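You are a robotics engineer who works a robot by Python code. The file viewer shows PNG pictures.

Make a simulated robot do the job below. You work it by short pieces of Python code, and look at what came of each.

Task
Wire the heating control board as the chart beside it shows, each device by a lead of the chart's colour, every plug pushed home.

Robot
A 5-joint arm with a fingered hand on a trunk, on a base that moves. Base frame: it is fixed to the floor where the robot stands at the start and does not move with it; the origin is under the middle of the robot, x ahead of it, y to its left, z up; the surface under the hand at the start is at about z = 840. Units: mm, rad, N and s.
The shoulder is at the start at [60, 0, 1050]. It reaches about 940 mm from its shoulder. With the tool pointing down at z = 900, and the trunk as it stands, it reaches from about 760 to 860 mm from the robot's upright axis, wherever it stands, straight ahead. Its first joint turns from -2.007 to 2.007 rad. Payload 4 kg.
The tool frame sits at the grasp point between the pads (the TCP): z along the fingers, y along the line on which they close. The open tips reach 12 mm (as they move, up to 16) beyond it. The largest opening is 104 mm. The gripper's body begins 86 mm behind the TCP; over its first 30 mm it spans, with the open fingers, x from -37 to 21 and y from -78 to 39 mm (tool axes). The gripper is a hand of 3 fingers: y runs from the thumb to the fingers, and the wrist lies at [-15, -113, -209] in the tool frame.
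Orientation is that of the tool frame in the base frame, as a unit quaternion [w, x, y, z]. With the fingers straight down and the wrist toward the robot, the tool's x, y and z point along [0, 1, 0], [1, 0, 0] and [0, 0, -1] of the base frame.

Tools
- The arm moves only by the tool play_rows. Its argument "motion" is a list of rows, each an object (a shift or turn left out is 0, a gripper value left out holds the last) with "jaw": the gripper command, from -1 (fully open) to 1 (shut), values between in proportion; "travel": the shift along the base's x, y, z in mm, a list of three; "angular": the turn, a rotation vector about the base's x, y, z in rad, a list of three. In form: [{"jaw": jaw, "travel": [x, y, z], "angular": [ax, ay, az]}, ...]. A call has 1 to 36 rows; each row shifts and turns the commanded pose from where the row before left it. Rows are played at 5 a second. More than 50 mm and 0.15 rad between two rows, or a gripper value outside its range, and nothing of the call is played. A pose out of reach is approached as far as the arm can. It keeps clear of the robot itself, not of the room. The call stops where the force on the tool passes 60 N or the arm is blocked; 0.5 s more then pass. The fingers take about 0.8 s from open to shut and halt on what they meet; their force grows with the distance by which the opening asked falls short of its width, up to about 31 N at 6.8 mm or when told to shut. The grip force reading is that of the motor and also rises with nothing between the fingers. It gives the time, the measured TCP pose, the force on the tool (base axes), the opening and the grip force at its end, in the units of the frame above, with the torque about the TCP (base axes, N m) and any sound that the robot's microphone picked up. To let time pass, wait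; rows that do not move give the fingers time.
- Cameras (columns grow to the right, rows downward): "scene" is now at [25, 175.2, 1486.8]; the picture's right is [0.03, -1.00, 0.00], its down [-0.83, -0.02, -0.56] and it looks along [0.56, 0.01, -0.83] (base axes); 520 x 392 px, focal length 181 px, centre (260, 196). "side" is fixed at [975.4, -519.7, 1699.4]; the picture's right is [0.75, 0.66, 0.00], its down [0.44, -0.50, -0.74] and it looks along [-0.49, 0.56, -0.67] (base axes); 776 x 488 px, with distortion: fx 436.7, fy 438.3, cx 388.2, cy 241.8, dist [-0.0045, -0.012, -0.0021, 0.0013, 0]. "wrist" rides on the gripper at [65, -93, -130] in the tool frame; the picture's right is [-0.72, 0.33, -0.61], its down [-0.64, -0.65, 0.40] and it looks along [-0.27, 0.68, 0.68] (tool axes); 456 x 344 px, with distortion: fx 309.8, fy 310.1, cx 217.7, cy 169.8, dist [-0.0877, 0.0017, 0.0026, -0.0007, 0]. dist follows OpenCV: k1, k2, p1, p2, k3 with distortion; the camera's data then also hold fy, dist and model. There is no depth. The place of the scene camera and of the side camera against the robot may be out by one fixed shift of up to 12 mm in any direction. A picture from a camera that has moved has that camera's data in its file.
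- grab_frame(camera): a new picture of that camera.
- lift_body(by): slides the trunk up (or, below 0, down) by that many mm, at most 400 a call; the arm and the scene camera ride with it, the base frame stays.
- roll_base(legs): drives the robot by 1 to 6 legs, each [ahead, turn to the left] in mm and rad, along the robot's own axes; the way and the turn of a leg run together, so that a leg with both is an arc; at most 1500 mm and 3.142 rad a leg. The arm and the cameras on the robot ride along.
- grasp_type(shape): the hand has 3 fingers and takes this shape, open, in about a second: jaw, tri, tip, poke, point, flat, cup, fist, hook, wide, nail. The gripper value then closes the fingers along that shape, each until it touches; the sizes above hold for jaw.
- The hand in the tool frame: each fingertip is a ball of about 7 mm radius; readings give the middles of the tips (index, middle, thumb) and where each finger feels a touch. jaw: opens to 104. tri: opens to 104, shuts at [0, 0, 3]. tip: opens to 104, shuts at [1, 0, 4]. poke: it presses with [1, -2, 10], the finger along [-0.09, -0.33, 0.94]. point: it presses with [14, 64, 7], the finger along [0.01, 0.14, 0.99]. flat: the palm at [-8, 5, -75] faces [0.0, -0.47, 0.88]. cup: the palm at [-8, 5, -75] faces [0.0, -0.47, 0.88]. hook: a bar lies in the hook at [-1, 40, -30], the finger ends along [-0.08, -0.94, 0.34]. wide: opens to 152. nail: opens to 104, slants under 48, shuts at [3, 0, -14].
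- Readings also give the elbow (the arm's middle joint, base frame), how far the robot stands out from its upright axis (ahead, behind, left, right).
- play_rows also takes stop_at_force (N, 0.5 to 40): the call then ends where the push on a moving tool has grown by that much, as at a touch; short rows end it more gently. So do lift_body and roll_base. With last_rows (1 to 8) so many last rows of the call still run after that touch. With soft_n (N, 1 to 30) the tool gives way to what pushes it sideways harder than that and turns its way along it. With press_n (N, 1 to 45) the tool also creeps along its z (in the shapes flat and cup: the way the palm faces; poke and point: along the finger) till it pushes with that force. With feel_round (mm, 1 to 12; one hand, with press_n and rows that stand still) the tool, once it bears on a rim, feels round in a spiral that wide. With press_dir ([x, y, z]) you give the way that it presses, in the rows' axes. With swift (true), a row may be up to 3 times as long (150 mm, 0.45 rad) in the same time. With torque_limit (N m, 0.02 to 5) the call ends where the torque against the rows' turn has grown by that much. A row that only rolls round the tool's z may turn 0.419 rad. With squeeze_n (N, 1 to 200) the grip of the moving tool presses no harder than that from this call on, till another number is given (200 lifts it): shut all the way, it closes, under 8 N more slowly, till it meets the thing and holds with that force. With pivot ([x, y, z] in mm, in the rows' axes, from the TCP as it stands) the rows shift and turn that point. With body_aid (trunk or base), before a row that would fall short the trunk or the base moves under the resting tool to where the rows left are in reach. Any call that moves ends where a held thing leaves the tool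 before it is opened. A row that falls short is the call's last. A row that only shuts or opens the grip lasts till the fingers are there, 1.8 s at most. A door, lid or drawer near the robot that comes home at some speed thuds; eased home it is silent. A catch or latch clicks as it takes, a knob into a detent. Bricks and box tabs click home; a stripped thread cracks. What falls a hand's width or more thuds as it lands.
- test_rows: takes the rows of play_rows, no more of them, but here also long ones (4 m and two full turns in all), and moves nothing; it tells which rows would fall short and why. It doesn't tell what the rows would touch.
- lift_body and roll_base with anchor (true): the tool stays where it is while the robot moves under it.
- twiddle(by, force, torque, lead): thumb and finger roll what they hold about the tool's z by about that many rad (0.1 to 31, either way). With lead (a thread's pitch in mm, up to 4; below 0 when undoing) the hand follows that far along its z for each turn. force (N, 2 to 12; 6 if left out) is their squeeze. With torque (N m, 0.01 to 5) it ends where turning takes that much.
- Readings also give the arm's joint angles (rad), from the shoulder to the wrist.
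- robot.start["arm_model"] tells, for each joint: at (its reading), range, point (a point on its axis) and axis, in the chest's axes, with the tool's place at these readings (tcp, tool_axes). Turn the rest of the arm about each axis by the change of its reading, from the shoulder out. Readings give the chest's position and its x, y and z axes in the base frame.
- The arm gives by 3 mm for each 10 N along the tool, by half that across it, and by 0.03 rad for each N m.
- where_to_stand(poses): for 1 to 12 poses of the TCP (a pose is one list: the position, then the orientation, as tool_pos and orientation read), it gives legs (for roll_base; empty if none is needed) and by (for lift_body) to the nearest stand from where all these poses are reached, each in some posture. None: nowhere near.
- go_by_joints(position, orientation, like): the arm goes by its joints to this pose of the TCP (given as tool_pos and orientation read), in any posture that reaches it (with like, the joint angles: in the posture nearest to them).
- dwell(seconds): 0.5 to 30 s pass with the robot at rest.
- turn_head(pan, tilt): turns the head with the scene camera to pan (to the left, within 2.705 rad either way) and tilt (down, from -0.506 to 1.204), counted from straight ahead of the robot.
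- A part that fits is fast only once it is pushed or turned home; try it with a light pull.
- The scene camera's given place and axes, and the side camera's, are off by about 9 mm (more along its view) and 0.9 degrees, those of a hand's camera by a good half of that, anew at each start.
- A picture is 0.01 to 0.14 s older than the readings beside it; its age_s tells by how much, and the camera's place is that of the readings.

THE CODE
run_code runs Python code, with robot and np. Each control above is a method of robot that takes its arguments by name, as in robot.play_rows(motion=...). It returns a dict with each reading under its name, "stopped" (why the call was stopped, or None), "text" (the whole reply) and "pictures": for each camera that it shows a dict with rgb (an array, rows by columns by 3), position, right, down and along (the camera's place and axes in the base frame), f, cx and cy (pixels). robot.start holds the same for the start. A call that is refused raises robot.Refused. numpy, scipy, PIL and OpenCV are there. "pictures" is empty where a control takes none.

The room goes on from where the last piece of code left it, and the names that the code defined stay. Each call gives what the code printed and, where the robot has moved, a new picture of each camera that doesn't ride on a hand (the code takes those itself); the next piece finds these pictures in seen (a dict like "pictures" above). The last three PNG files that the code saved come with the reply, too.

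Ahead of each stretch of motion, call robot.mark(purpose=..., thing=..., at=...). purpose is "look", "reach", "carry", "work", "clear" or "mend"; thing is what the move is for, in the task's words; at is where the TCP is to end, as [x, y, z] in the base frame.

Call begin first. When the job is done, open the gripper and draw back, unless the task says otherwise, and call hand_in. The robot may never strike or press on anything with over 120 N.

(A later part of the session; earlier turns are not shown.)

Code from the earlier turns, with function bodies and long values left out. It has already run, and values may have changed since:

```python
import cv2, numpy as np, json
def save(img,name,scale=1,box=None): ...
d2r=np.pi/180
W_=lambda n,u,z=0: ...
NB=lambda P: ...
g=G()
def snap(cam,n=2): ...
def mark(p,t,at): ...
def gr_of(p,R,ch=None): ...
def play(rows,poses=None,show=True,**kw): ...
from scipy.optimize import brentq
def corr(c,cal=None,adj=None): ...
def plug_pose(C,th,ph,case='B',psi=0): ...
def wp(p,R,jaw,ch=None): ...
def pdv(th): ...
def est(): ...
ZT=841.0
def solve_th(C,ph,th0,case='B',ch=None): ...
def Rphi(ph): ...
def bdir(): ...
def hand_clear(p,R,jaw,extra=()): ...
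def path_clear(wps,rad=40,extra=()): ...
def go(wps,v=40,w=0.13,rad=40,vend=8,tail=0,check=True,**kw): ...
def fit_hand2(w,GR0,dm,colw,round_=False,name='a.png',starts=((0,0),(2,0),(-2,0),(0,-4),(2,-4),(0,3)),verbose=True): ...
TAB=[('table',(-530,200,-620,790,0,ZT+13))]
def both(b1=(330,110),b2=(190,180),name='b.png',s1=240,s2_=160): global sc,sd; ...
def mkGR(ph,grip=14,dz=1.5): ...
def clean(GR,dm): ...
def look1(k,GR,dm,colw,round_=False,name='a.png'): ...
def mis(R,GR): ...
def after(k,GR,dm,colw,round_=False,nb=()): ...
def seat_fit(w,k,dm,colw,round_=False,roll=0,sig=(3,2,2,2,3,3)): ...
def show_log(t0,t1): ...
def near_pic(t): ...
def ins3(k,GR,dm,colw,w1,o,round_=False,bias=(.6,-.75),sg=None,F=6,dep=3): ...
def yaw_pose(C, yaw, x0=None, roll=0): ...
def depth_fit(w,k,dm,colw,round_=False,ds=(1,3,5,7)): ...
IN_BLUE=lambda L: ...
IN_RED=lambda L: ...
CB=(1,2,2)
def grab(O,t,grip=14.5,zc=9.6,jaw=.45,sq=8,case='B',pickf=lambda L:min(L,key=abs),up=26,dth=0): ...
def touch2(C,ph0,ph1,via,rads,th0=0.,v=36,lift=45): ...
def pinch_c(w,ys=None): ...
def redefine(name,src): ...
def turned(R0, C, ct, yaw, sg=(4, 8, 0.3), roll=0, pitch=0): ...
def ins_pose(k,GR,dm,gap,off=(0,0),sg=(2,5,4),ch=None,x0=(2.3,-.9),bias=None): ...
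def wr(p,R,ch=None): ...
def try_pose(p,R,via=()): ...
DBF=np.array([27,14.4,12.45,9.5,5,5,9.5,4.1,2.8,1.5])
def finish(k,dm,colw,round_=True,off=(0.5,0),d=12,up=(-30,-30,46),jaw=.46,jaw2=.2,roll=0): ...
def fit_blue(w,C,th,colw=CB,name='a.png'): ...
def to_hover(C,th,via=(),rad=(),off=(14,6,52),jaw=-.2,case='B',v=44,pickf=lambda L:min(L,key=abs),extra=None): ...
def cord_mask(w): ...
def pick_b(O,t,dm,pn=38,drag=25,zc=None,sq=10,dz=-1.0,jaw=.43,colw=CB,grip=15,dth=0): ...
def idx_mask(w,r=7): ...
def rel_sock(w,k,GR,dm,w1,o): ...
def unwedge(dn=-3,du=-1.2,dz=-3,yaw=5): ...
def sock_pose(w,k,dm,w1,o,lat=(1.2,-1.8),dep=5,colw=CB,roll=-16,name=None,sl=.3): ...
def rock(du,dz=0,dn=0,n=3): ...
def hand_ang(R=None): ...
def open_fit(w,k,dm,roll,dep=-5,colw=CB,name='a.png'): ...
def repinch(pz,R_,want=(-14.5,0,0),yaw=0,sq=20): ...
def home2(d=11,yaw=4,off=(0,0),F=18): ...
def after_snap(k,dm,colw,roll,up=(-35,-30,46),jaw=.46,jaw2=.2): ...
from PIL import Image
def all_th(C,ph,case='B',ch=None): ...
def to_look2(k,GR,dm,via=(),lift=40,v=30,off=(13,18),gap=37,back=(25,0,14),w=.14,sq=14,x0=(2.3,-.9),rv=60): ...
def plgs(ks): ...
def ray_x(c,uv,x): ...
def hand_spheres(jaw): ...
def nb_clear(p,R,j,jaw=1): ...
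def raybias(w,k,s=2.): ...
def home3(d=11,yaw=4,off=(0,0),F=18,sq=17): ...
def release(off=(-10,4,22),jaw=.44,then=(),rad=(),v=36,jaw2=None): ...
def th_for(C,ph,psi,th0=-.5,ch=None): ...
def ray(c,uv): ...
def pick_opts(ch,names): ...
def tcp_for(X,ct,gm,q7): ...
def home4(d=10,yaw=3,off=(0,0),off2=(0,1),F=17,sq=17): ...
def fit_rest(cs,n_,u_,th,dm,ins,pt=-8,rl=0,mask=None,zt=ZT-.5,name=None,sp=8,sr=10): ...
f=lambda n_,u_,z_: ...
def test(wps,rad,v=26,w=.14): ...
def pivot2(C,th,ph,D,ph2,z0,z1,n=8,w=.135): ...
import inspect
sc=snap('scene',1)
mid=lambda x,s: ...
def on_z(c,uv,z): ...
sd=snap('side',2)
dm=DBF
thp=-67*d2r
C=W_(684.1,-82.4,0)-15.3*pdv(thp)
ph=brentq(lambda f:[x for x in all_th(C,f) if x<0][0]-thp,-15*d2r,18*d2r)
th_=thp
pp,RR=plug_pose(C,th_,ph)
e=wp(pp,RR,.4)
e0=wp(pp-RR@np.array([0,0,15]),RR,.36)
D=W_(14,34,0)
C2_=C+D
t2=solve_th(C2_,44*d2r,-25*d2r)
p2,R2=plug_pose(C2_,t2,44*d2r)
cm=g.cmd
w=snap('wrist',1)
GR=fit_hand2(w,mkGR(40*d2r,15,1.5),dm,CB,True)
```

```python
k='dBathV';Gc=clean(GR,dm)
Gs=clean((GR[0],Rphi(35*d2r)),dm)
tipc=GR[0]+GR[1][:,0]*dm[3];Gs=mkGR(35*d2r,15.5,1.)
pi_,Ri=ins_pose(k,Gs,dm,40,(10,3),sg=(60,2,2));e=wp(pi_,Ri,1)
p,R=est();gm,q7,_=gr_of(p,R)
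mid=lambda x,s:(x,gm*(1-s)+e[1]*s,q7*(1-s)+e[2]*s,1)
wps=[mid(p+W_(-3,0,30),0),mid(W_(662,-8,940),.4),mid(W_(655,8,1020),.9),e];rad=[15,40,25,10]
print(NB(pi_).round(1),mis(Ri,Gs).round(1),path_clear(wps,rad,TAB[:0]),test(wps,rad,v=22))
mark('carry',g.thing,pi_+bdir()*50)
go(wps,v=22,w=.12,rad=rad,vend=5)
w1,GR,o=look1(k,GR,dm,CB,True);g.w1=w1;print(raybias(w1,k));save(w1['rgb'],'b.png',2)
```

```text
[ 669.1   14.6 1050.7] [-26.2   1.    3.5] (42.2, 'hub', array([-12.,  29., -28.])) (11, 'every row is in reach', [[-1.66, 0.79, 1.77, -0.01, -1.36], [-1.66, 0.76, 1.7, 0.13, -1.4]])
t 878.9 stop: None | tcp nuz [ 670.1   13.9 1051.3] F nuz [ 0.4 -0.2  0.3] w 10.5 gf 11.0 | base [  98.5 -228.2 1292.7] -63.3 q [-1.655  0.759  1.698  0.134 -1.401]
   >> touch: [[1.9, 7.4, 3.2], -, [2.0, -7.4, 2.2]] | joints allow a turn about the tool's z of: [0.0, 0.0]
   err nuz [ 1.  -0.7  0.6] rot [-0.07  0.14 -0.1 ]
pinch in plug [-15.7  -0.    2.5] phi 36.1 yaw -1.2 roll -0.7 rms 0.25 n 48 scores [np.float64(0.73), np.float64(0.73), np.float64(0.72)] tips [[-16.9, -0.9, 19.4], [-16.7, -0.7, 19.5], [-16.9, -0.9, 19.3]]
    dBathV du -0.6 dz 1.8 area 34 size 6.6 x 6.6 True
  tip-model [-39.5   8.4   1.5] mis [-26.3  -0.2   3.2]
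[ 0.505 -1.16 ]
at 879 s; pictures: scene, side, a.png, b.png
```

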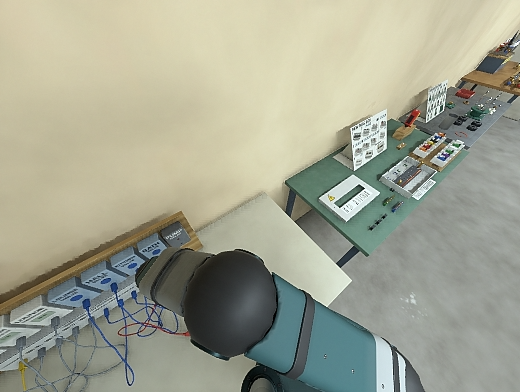

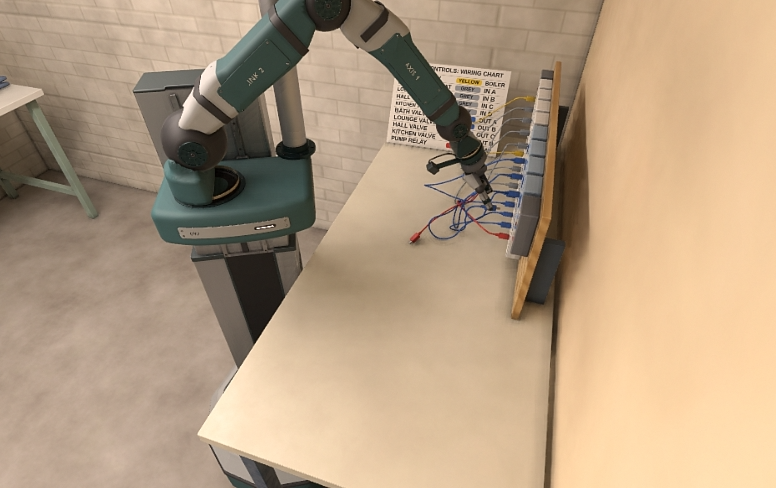

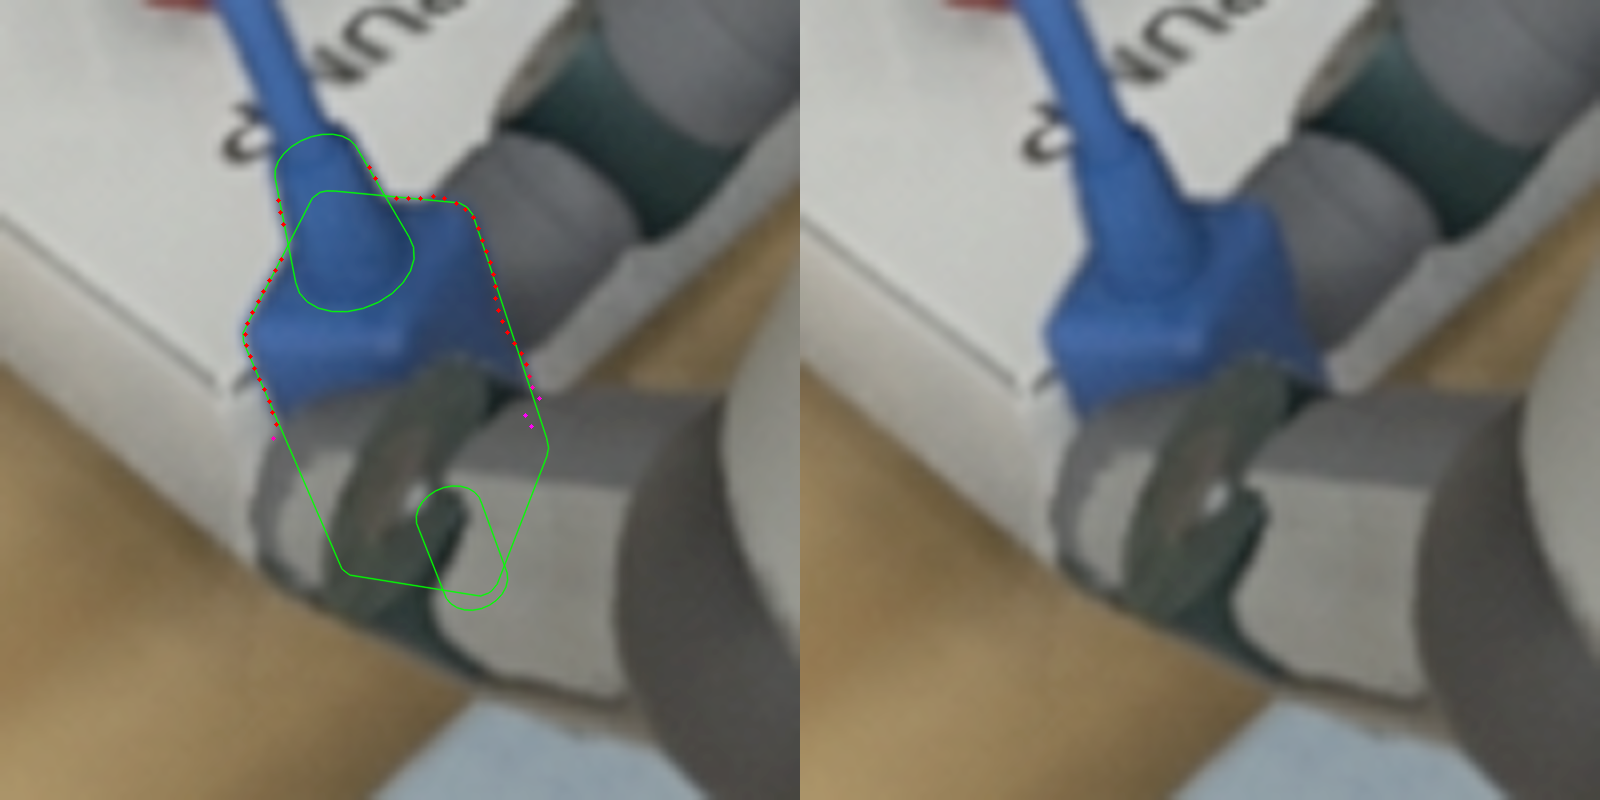

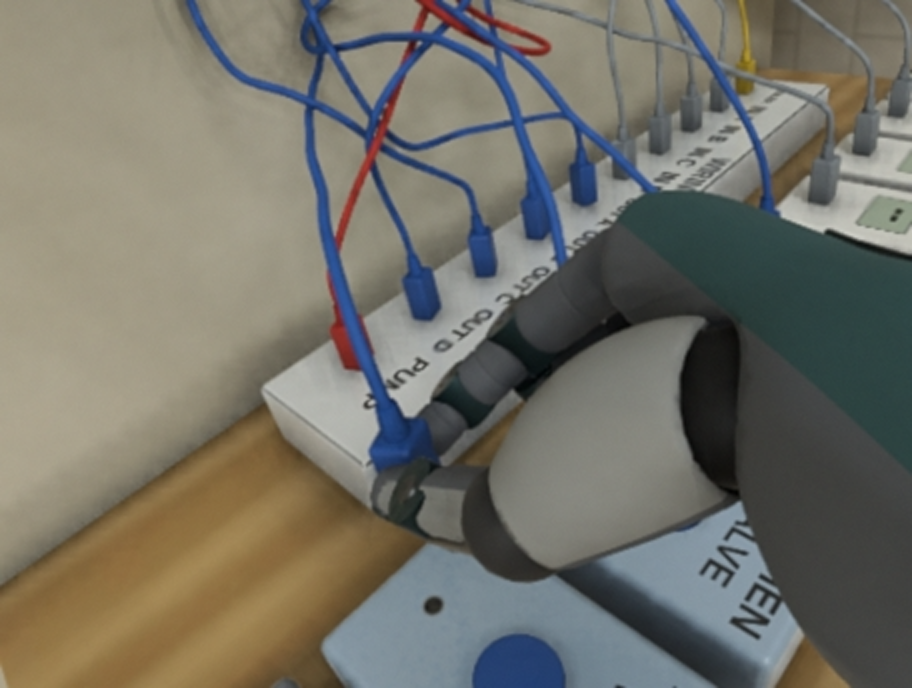

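```python
ok=ins3(k,GR,dm,CB,w1,o,True,bias=(.6,-1.3))
if ok:
    GR=after(k,g.GR,dm,CB,True);rel_sock(g.w,k,GR,dm,w1,o)
```

```text
planned mis [-27.6   1.    3.5]
t 881.4 stop: None | tcp nuz [ 704.7    5.3 1051.3] F nuz [ 0.3  0.1 -0.6] w 10.5 gf 10.5 | base [  98.7 -228.1 1292.7] -63.3 q [-1.618  0.813  1.59   0.19  -1.456]
   >> touch: [[2.2, 7.3, 2.9], -, [2.0, -6.1, 3.1]] | joints allow a turn about the tool's z of: [0.175, -0.349]
   err nuz [ 1.3 -0.1  1.8] rot [-0.25  0.46 -0.01]
pinch in plug [-15.9   0.    2.6] phi 35.3 yaw -1.1 roll 0.1 rms 0.24 n 48 scores [np.float64(0.75), np.float64(0.75), np.float64(0.75)] tips [[-17.2, -0.7, 19.6], [-17.1, -0.7, 19.5], [-17.1, -0.6, 19.6]]
  align [  0.75  -0.5    0.31 963.  ] False tip-model [-5.6  1.   0.6] aim [0.  0.5] need [-1.  -0.1] mis [-27.8   1.3   3.8]
t 883.3 stop: stopped in row 6: the force on the tool changed by as much as was asked; the commanded pose now lies on the row's line, as far along as the tool got | tcp nuz [ 713.     4.7 1050.1] F nuz [ 0.9  1.1 -1.1] w 8.9 gf 10.9 | base [  98.4 -228.1 1292.7] -63.3 q [-1.609  0.834  1.557  0.195 -1.454]
   >> touch: [[1.8, 7.9, 4.2], -, [1.3, -6.5, 1.4]] | joints allow a turn about the tool's z of: [0.0, -0.349] | stopped in row 6: the force on the tool changed by as much as was asked; the commanded pose now lies on the row's line, as far along as the tool got
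   err nuz [-12.7   0.6  -0.7] rot [ 0.23 -0.15  0.3 ]
  rise 0.5 tip-socket [ 2.8 -0.6  1. ]
pinch in plug [-15.6  -0.1   2.5] phi 36.3 yaw -0.4 roll -2.3 rms 0.27 n 49 scores [np.float64(0.74), np.float64(0.74), np.float64(0.73), np.float64(0.73)] tips [[-17.6, 0.1, 19.9], [-17.6, -0.0, 19.7], [-17.3, 0.2, 19.8]]
tip-socket [3.3 0.1 0.6] mis [-29.8   0.7   2.3] cam [5.2 0.3 0.8] align [  4.     0.25   0.87 601.56] []
  depth 5.2 tip-sock [-3.1 -1.3] q 0.87
at 883 s; pictures: scene, side, a.png, b.png
```

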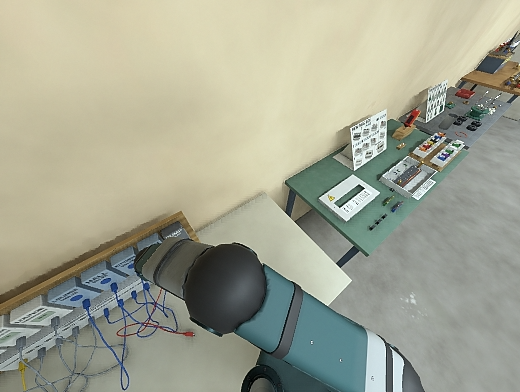

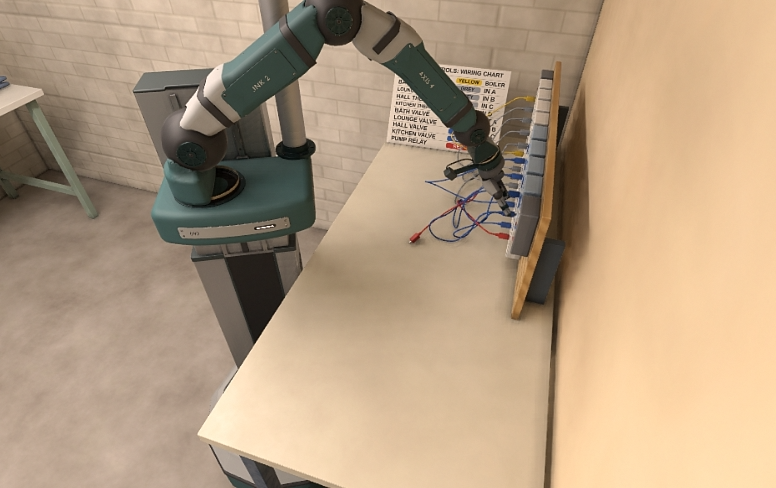

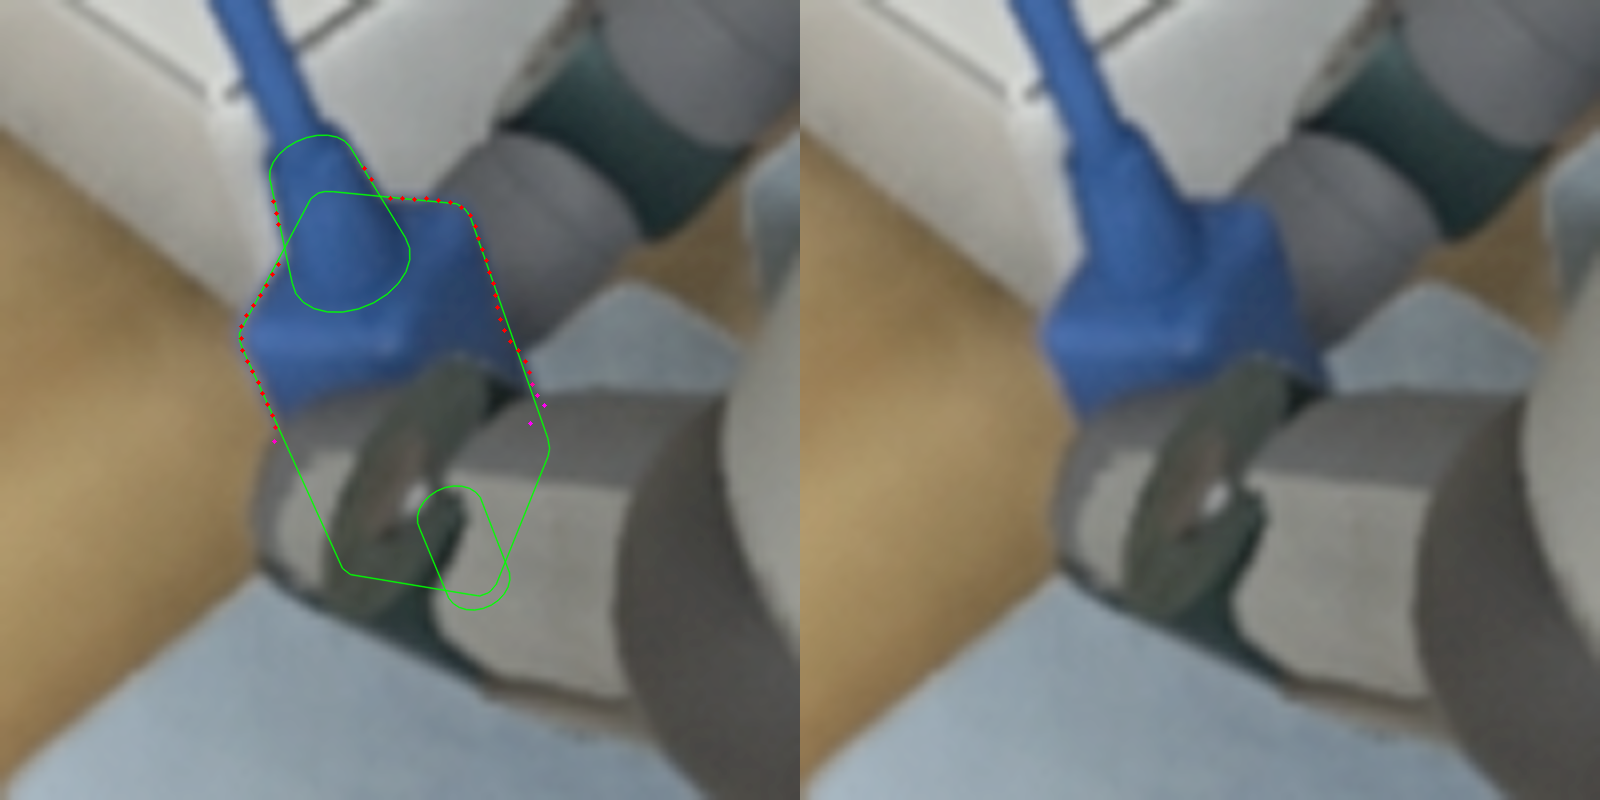

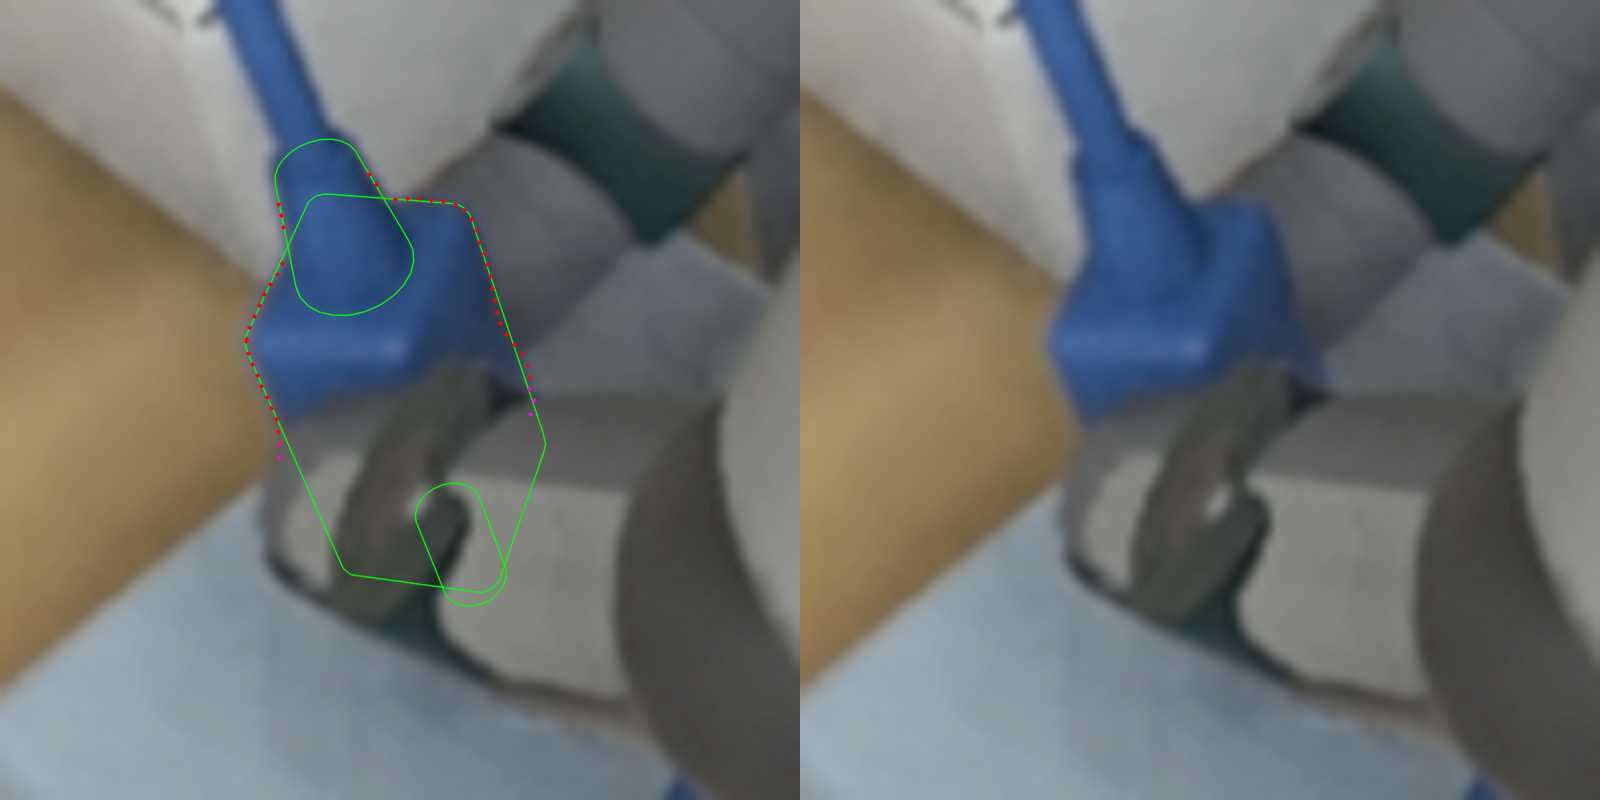

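```python
sn=home4(d=12,yaw=3,off=(1.6,.3),off2=(.3,0));print(sn)
GR=after(k,GR,dm,CB,True);rel_sock(g.w,k,GR,dm,w1,o)
```

```text
turn roll,pitch,yaw [-1.  2.  3.]
t 884.8 stop: None | tcp nuz [ 720.2    6.9 1050.9] F nuz [-11.6   1.3  -0.7] w 8.9 gf 16.8 | base [  95.9 -227.3 1293.5] -63.3 q [-1.606  0.846  1.539  0.188 -1.515]
   >> touch: [[1.5, 8.1, 3.5], -, [2.9, -7.8, 2.1]] | joints allow a turn about the tool's z of: [0.175, -0.175] | heard: snap
   err nuz [-4.7  0.4  0.6] rot [-0.51  0.28  0.47]
   T [-0.006  0.036  0.02 ] [[0.8, 11.2, 4.0], [-7.9, -1.4, -59.0], [3.8, -8.9, 1.9]]
True
pinch in plug [-13.8  -0.    2. ] phi 42.5 yaw -2.9 roll -0.6 rms 0.18 n 49 scores [np.float64(0.78), np.float64(0.78), np.float64(0.78), np.float64(0.77)] tips [[-13.6, -1.1, 20.0], [-13.5, -1.0, 20.1], [-13.5, -1.1, 20.1]]
tip-socket [7.7 1.  0.5] mis [-29.7  -2.4   1. ] cam [7.9 0.9 0.4] align [  4.    -0.25   0.72 649.  ] []
  depth 7.9 tip-sock [-2.5 -1.1] q 0.72
at 885 s; pictures: scene, side, b.png
```

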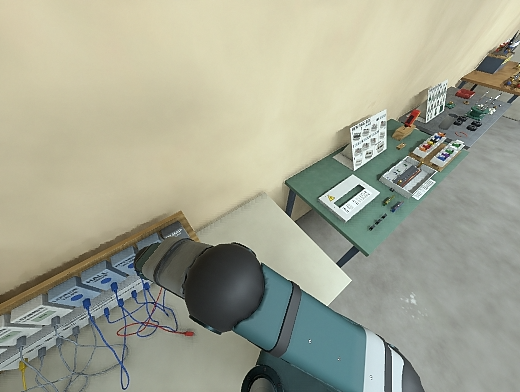

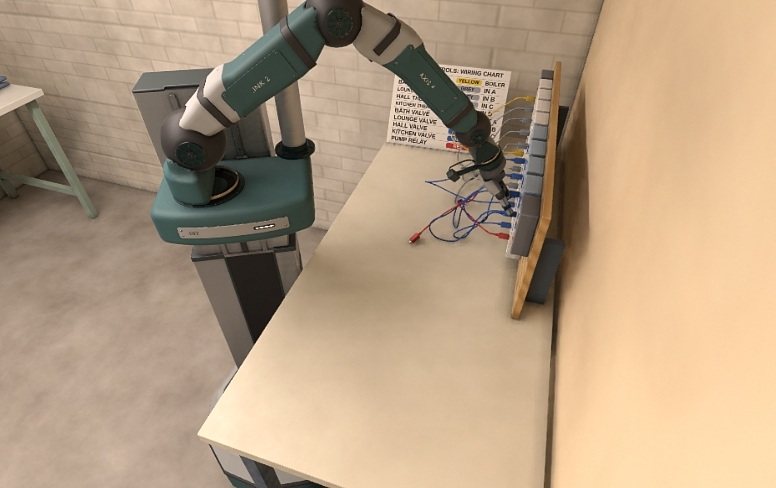

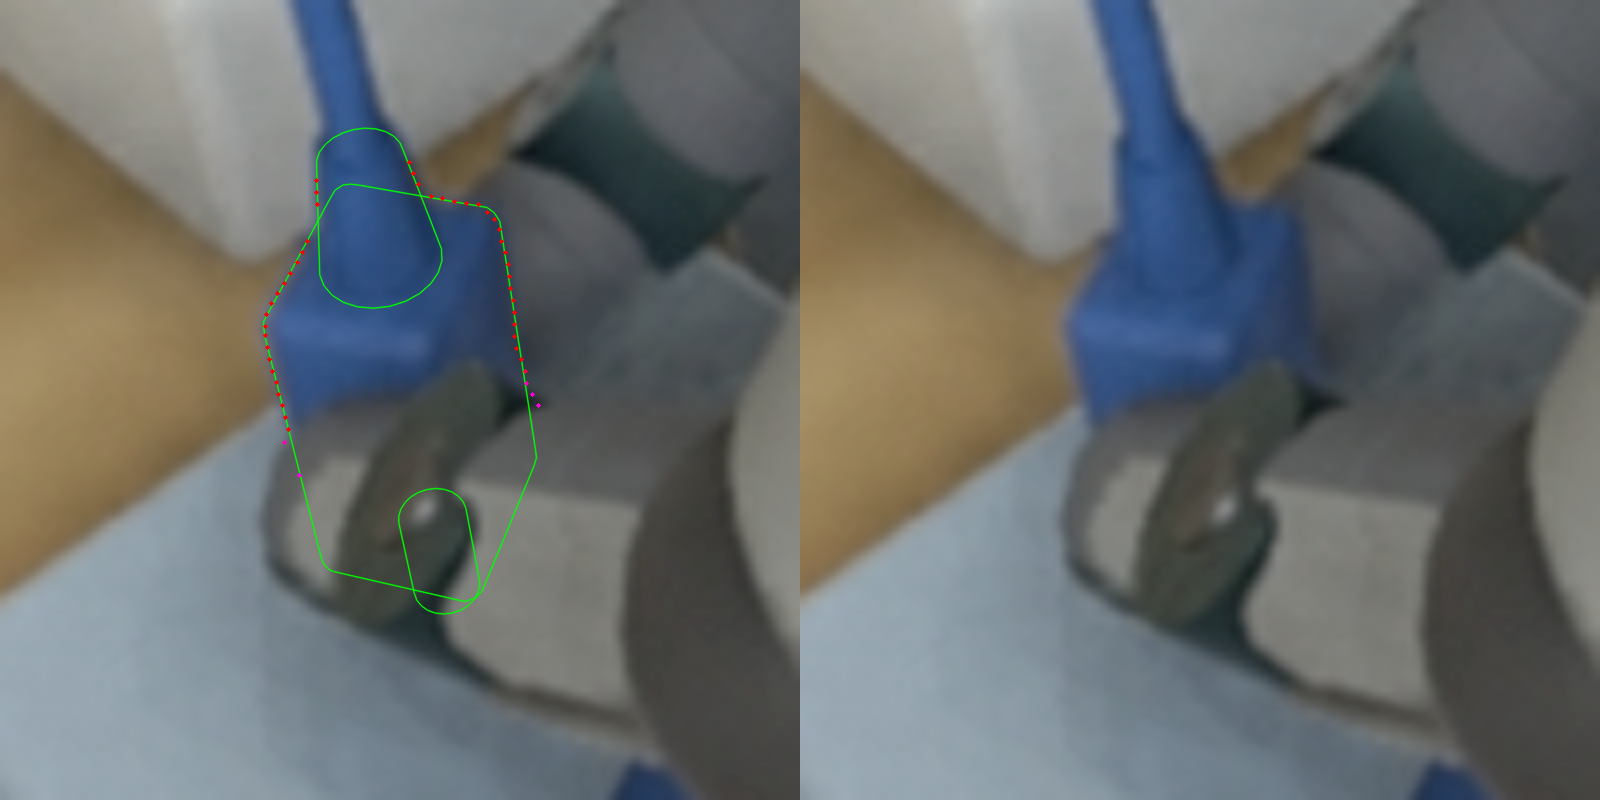

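```python
p,R=est();gm,q7,_=gr_of(p,R)
r=go([(p-bdir()*9.5+W_(0,0,0),gm,q7,1)],v=5,vend=3,tail=2)
GR=after(k,GR,dm,CB,True);rel_sock(g.w,k,GR,dm,w1,o)
```

```text
t 885.6 stop: None | tcp nuz [ 717.4    4.9 1048.5] F nuz [ 2.6  0.  -0.7] w 8.5 gf 17.4 | base [  98.3 -228.5 1293.3] -63.4 q [-1.609  0.836  1.564  0.169 -1.513]
   >> mean force: [2.14, 0.63, -1.1] | touch: [[0.5, 8.3, 3.5], -, [1.4, -7.0, 2.0]] | joints allow a turn about the tool's z of: [0.175, -0.175]
   err nuz [ 4.4 -1.9 -2.1] rot [ 0.13 -0.05 -0.22]
pinch in plug [-15.6   0.    2.5] phi 42.5 yaw -0.2 roll -1.7 rms 0.23 n 44 scores [np.float64(0.75), np.float64(0.75), np.float64(0.75), np.float64(0.74)] tips [[-15.7, -0.0, 21.6], [-15.6, 0.2, 21.6], [-15.8, -0.0, 21.7]]
tip-socket [ 7.6  0.2 -2.3] mis [-30.5  -2.8   3.5] cam [ 9.5  0.8 -0.5] align [  4.     0.     0.88 609.56] []
  depth 9.5 tip-sock [-2.6 -2.3] q 0.88
at 886 s; pictures: scene, side, b.png
```

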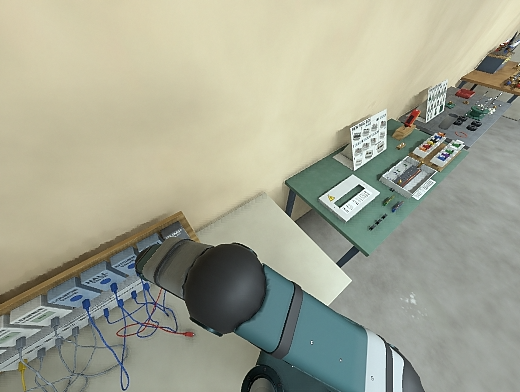

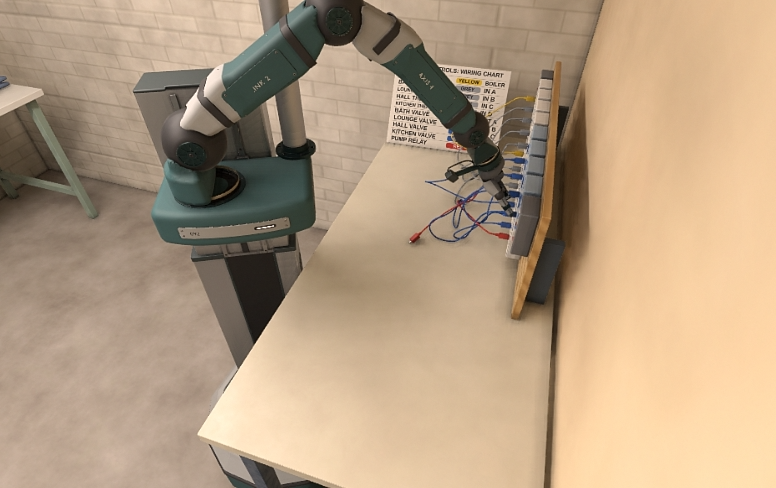

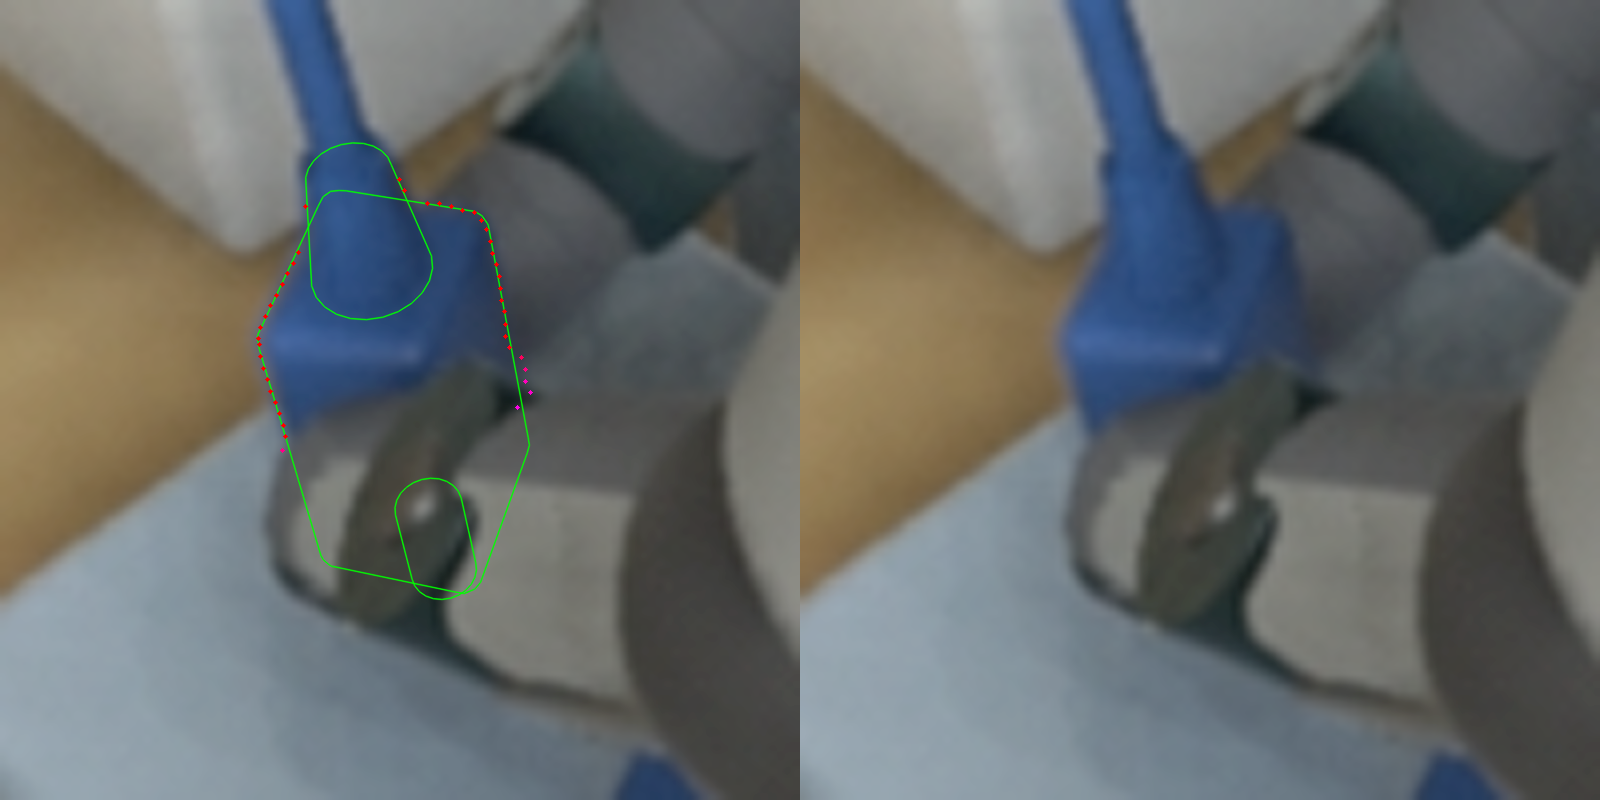

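```python
p,gm,q7=release()
go([(p+W_(-14,3,20),gm,q7,.44),(p+W_(-40,-22,44),gm,q7,.2)],v=25,rad=15,vend=14)
w=snap('wrist',1)
a=seat_fit(w,k,dm,CB,True,roll=-31*d2r)
Image.fromarray(a).save('a.png');save(w['rgb'],'b.png',2)
both(b1=(390,150),b2=(90,240),name='c.png',s1=140,s2_=120)
```

```text
t 888.3 stop: None | tcp nuz [ 676.   -18.5 1094.4] F nuz [-0.  -0.5 -0.4] w 42.1 gf 0.0 | base [  98.  -228.4 1293.3] -63.3 q [-1.609  0.644  1.775  0.147 -1.517]
   >> joints allow a turn about the tool's z of: [0.175, -0.175]
   err nuz [-0.7 -1.3  0.7] rot [ 0.1  -0.39  0.15]
dBathV offset [ 0.2 -0.2  1.3  0.2 -1.6 -0.1] rms 0.14
at 888 s; pictures: scene, side, a.png, b.png, c.png
```

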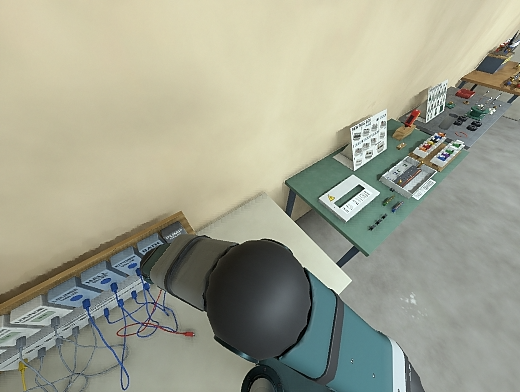

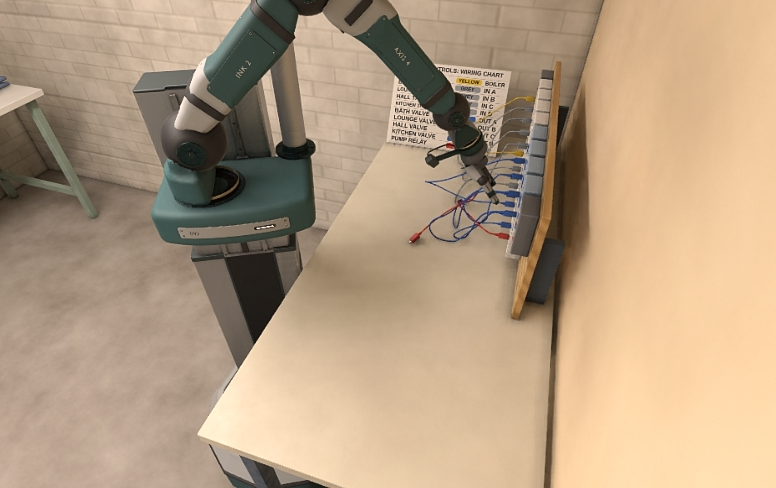

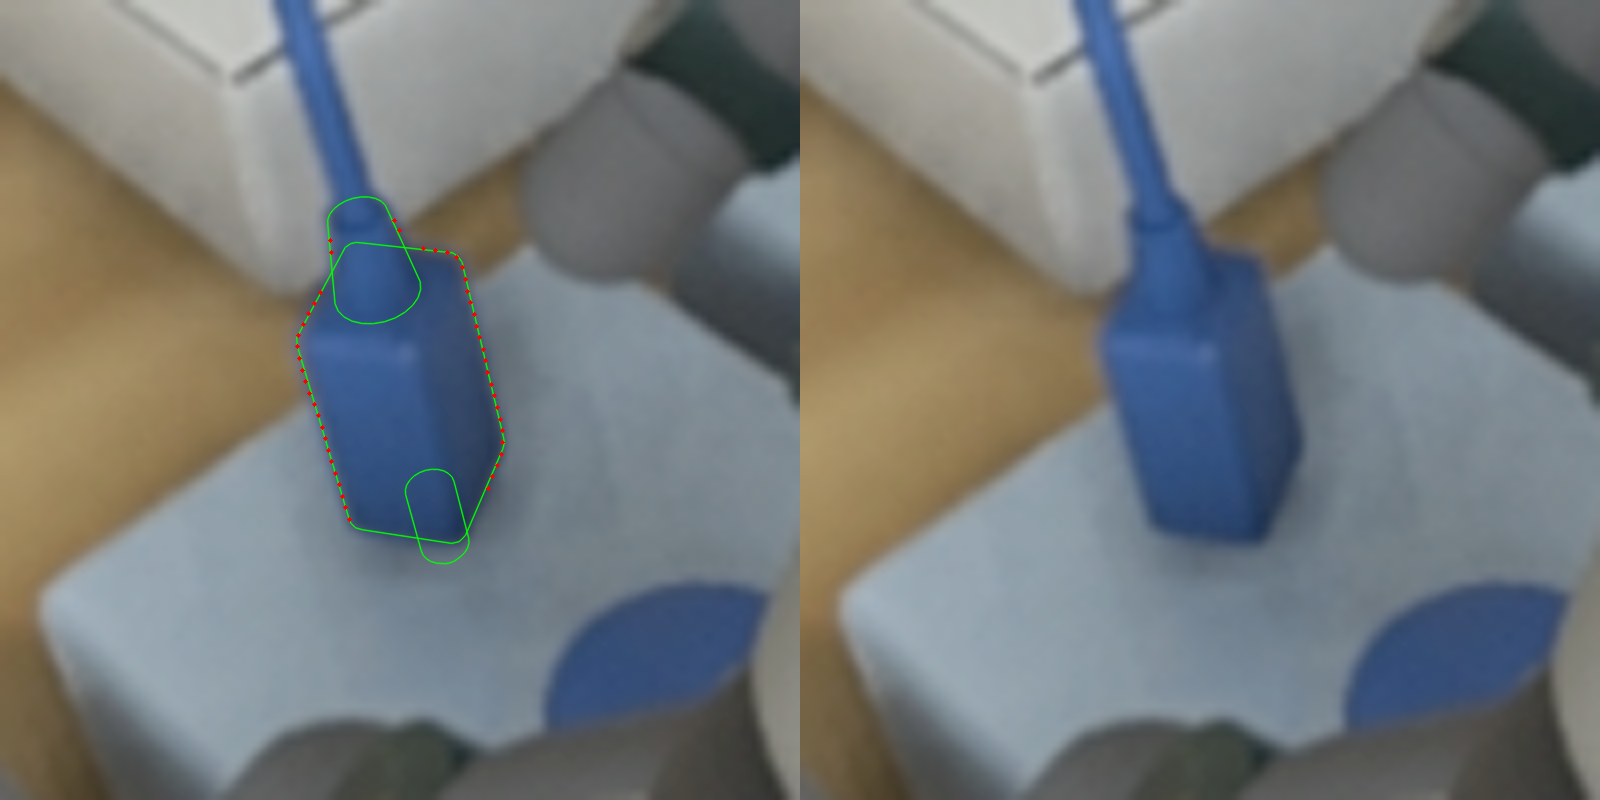

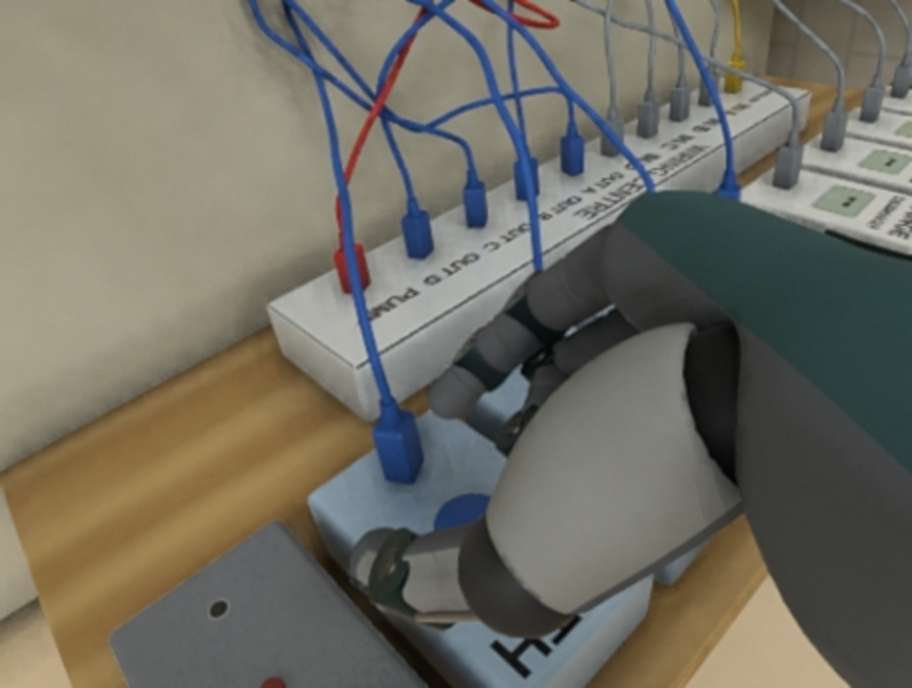

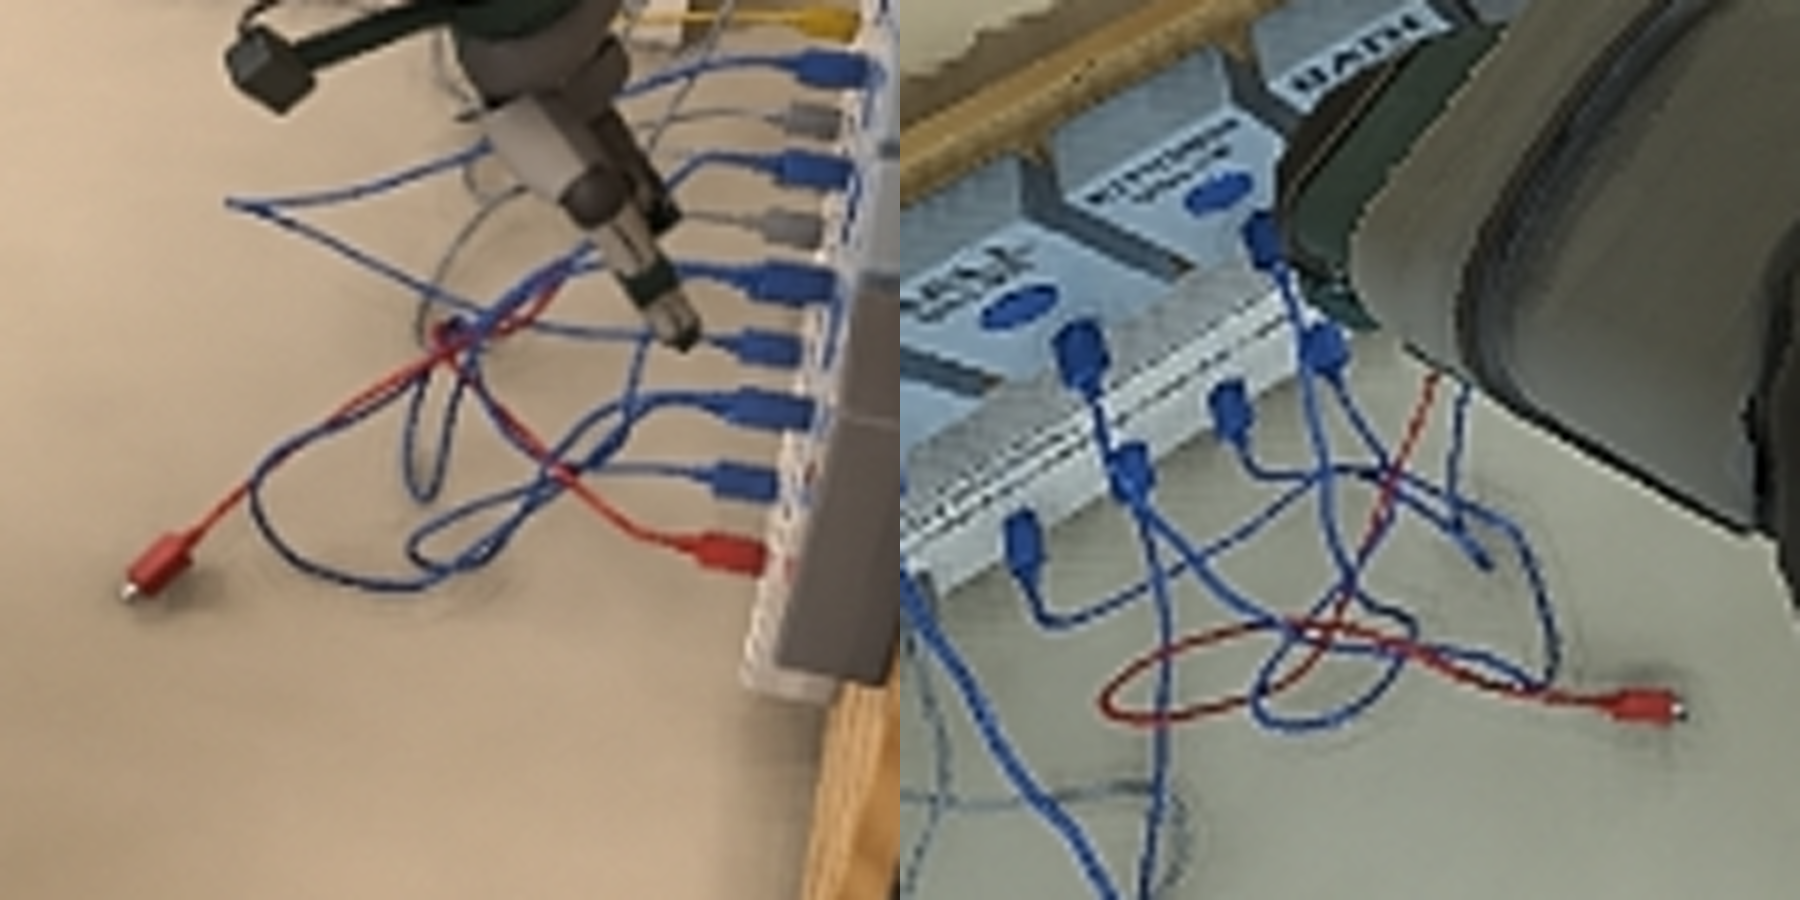

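```python
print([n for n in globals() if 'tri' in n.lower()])
def zoom(c,uv,half=16,s=24):
    x0,y0=int(uv[0])-half,int(uv[1])-half
    im=cv2.resize(c['rgb'][y0:y0+2*half,x0:x0+2*half],None,fx=s,fy=s,interpolation=cv2.INTER_CUBIC)
    return im,(x0,y0)
a,oa=zoom(sd,(416,237));b,ob=zoom(sc,(187,334))
print(oa,ob);Image.fromarray(np.hstack([a,b])).save('a.png')
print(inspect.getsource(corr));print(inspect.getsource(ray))
```

```text
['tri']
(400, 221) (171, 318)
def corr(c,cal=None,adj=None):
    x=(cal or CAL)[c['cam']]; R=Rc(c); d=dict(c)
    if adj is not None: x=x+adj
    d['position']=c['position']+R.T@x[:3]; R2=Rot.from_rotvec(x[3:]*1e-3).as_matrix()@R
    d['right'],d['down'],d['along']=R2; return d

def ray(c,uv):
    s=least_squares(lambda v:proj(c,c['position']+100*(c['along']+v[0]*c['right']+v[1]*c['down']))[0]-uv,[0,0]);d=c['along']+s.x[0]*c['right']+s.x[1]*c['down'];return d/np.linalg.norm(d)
at 888 s; pictures: a.png
```

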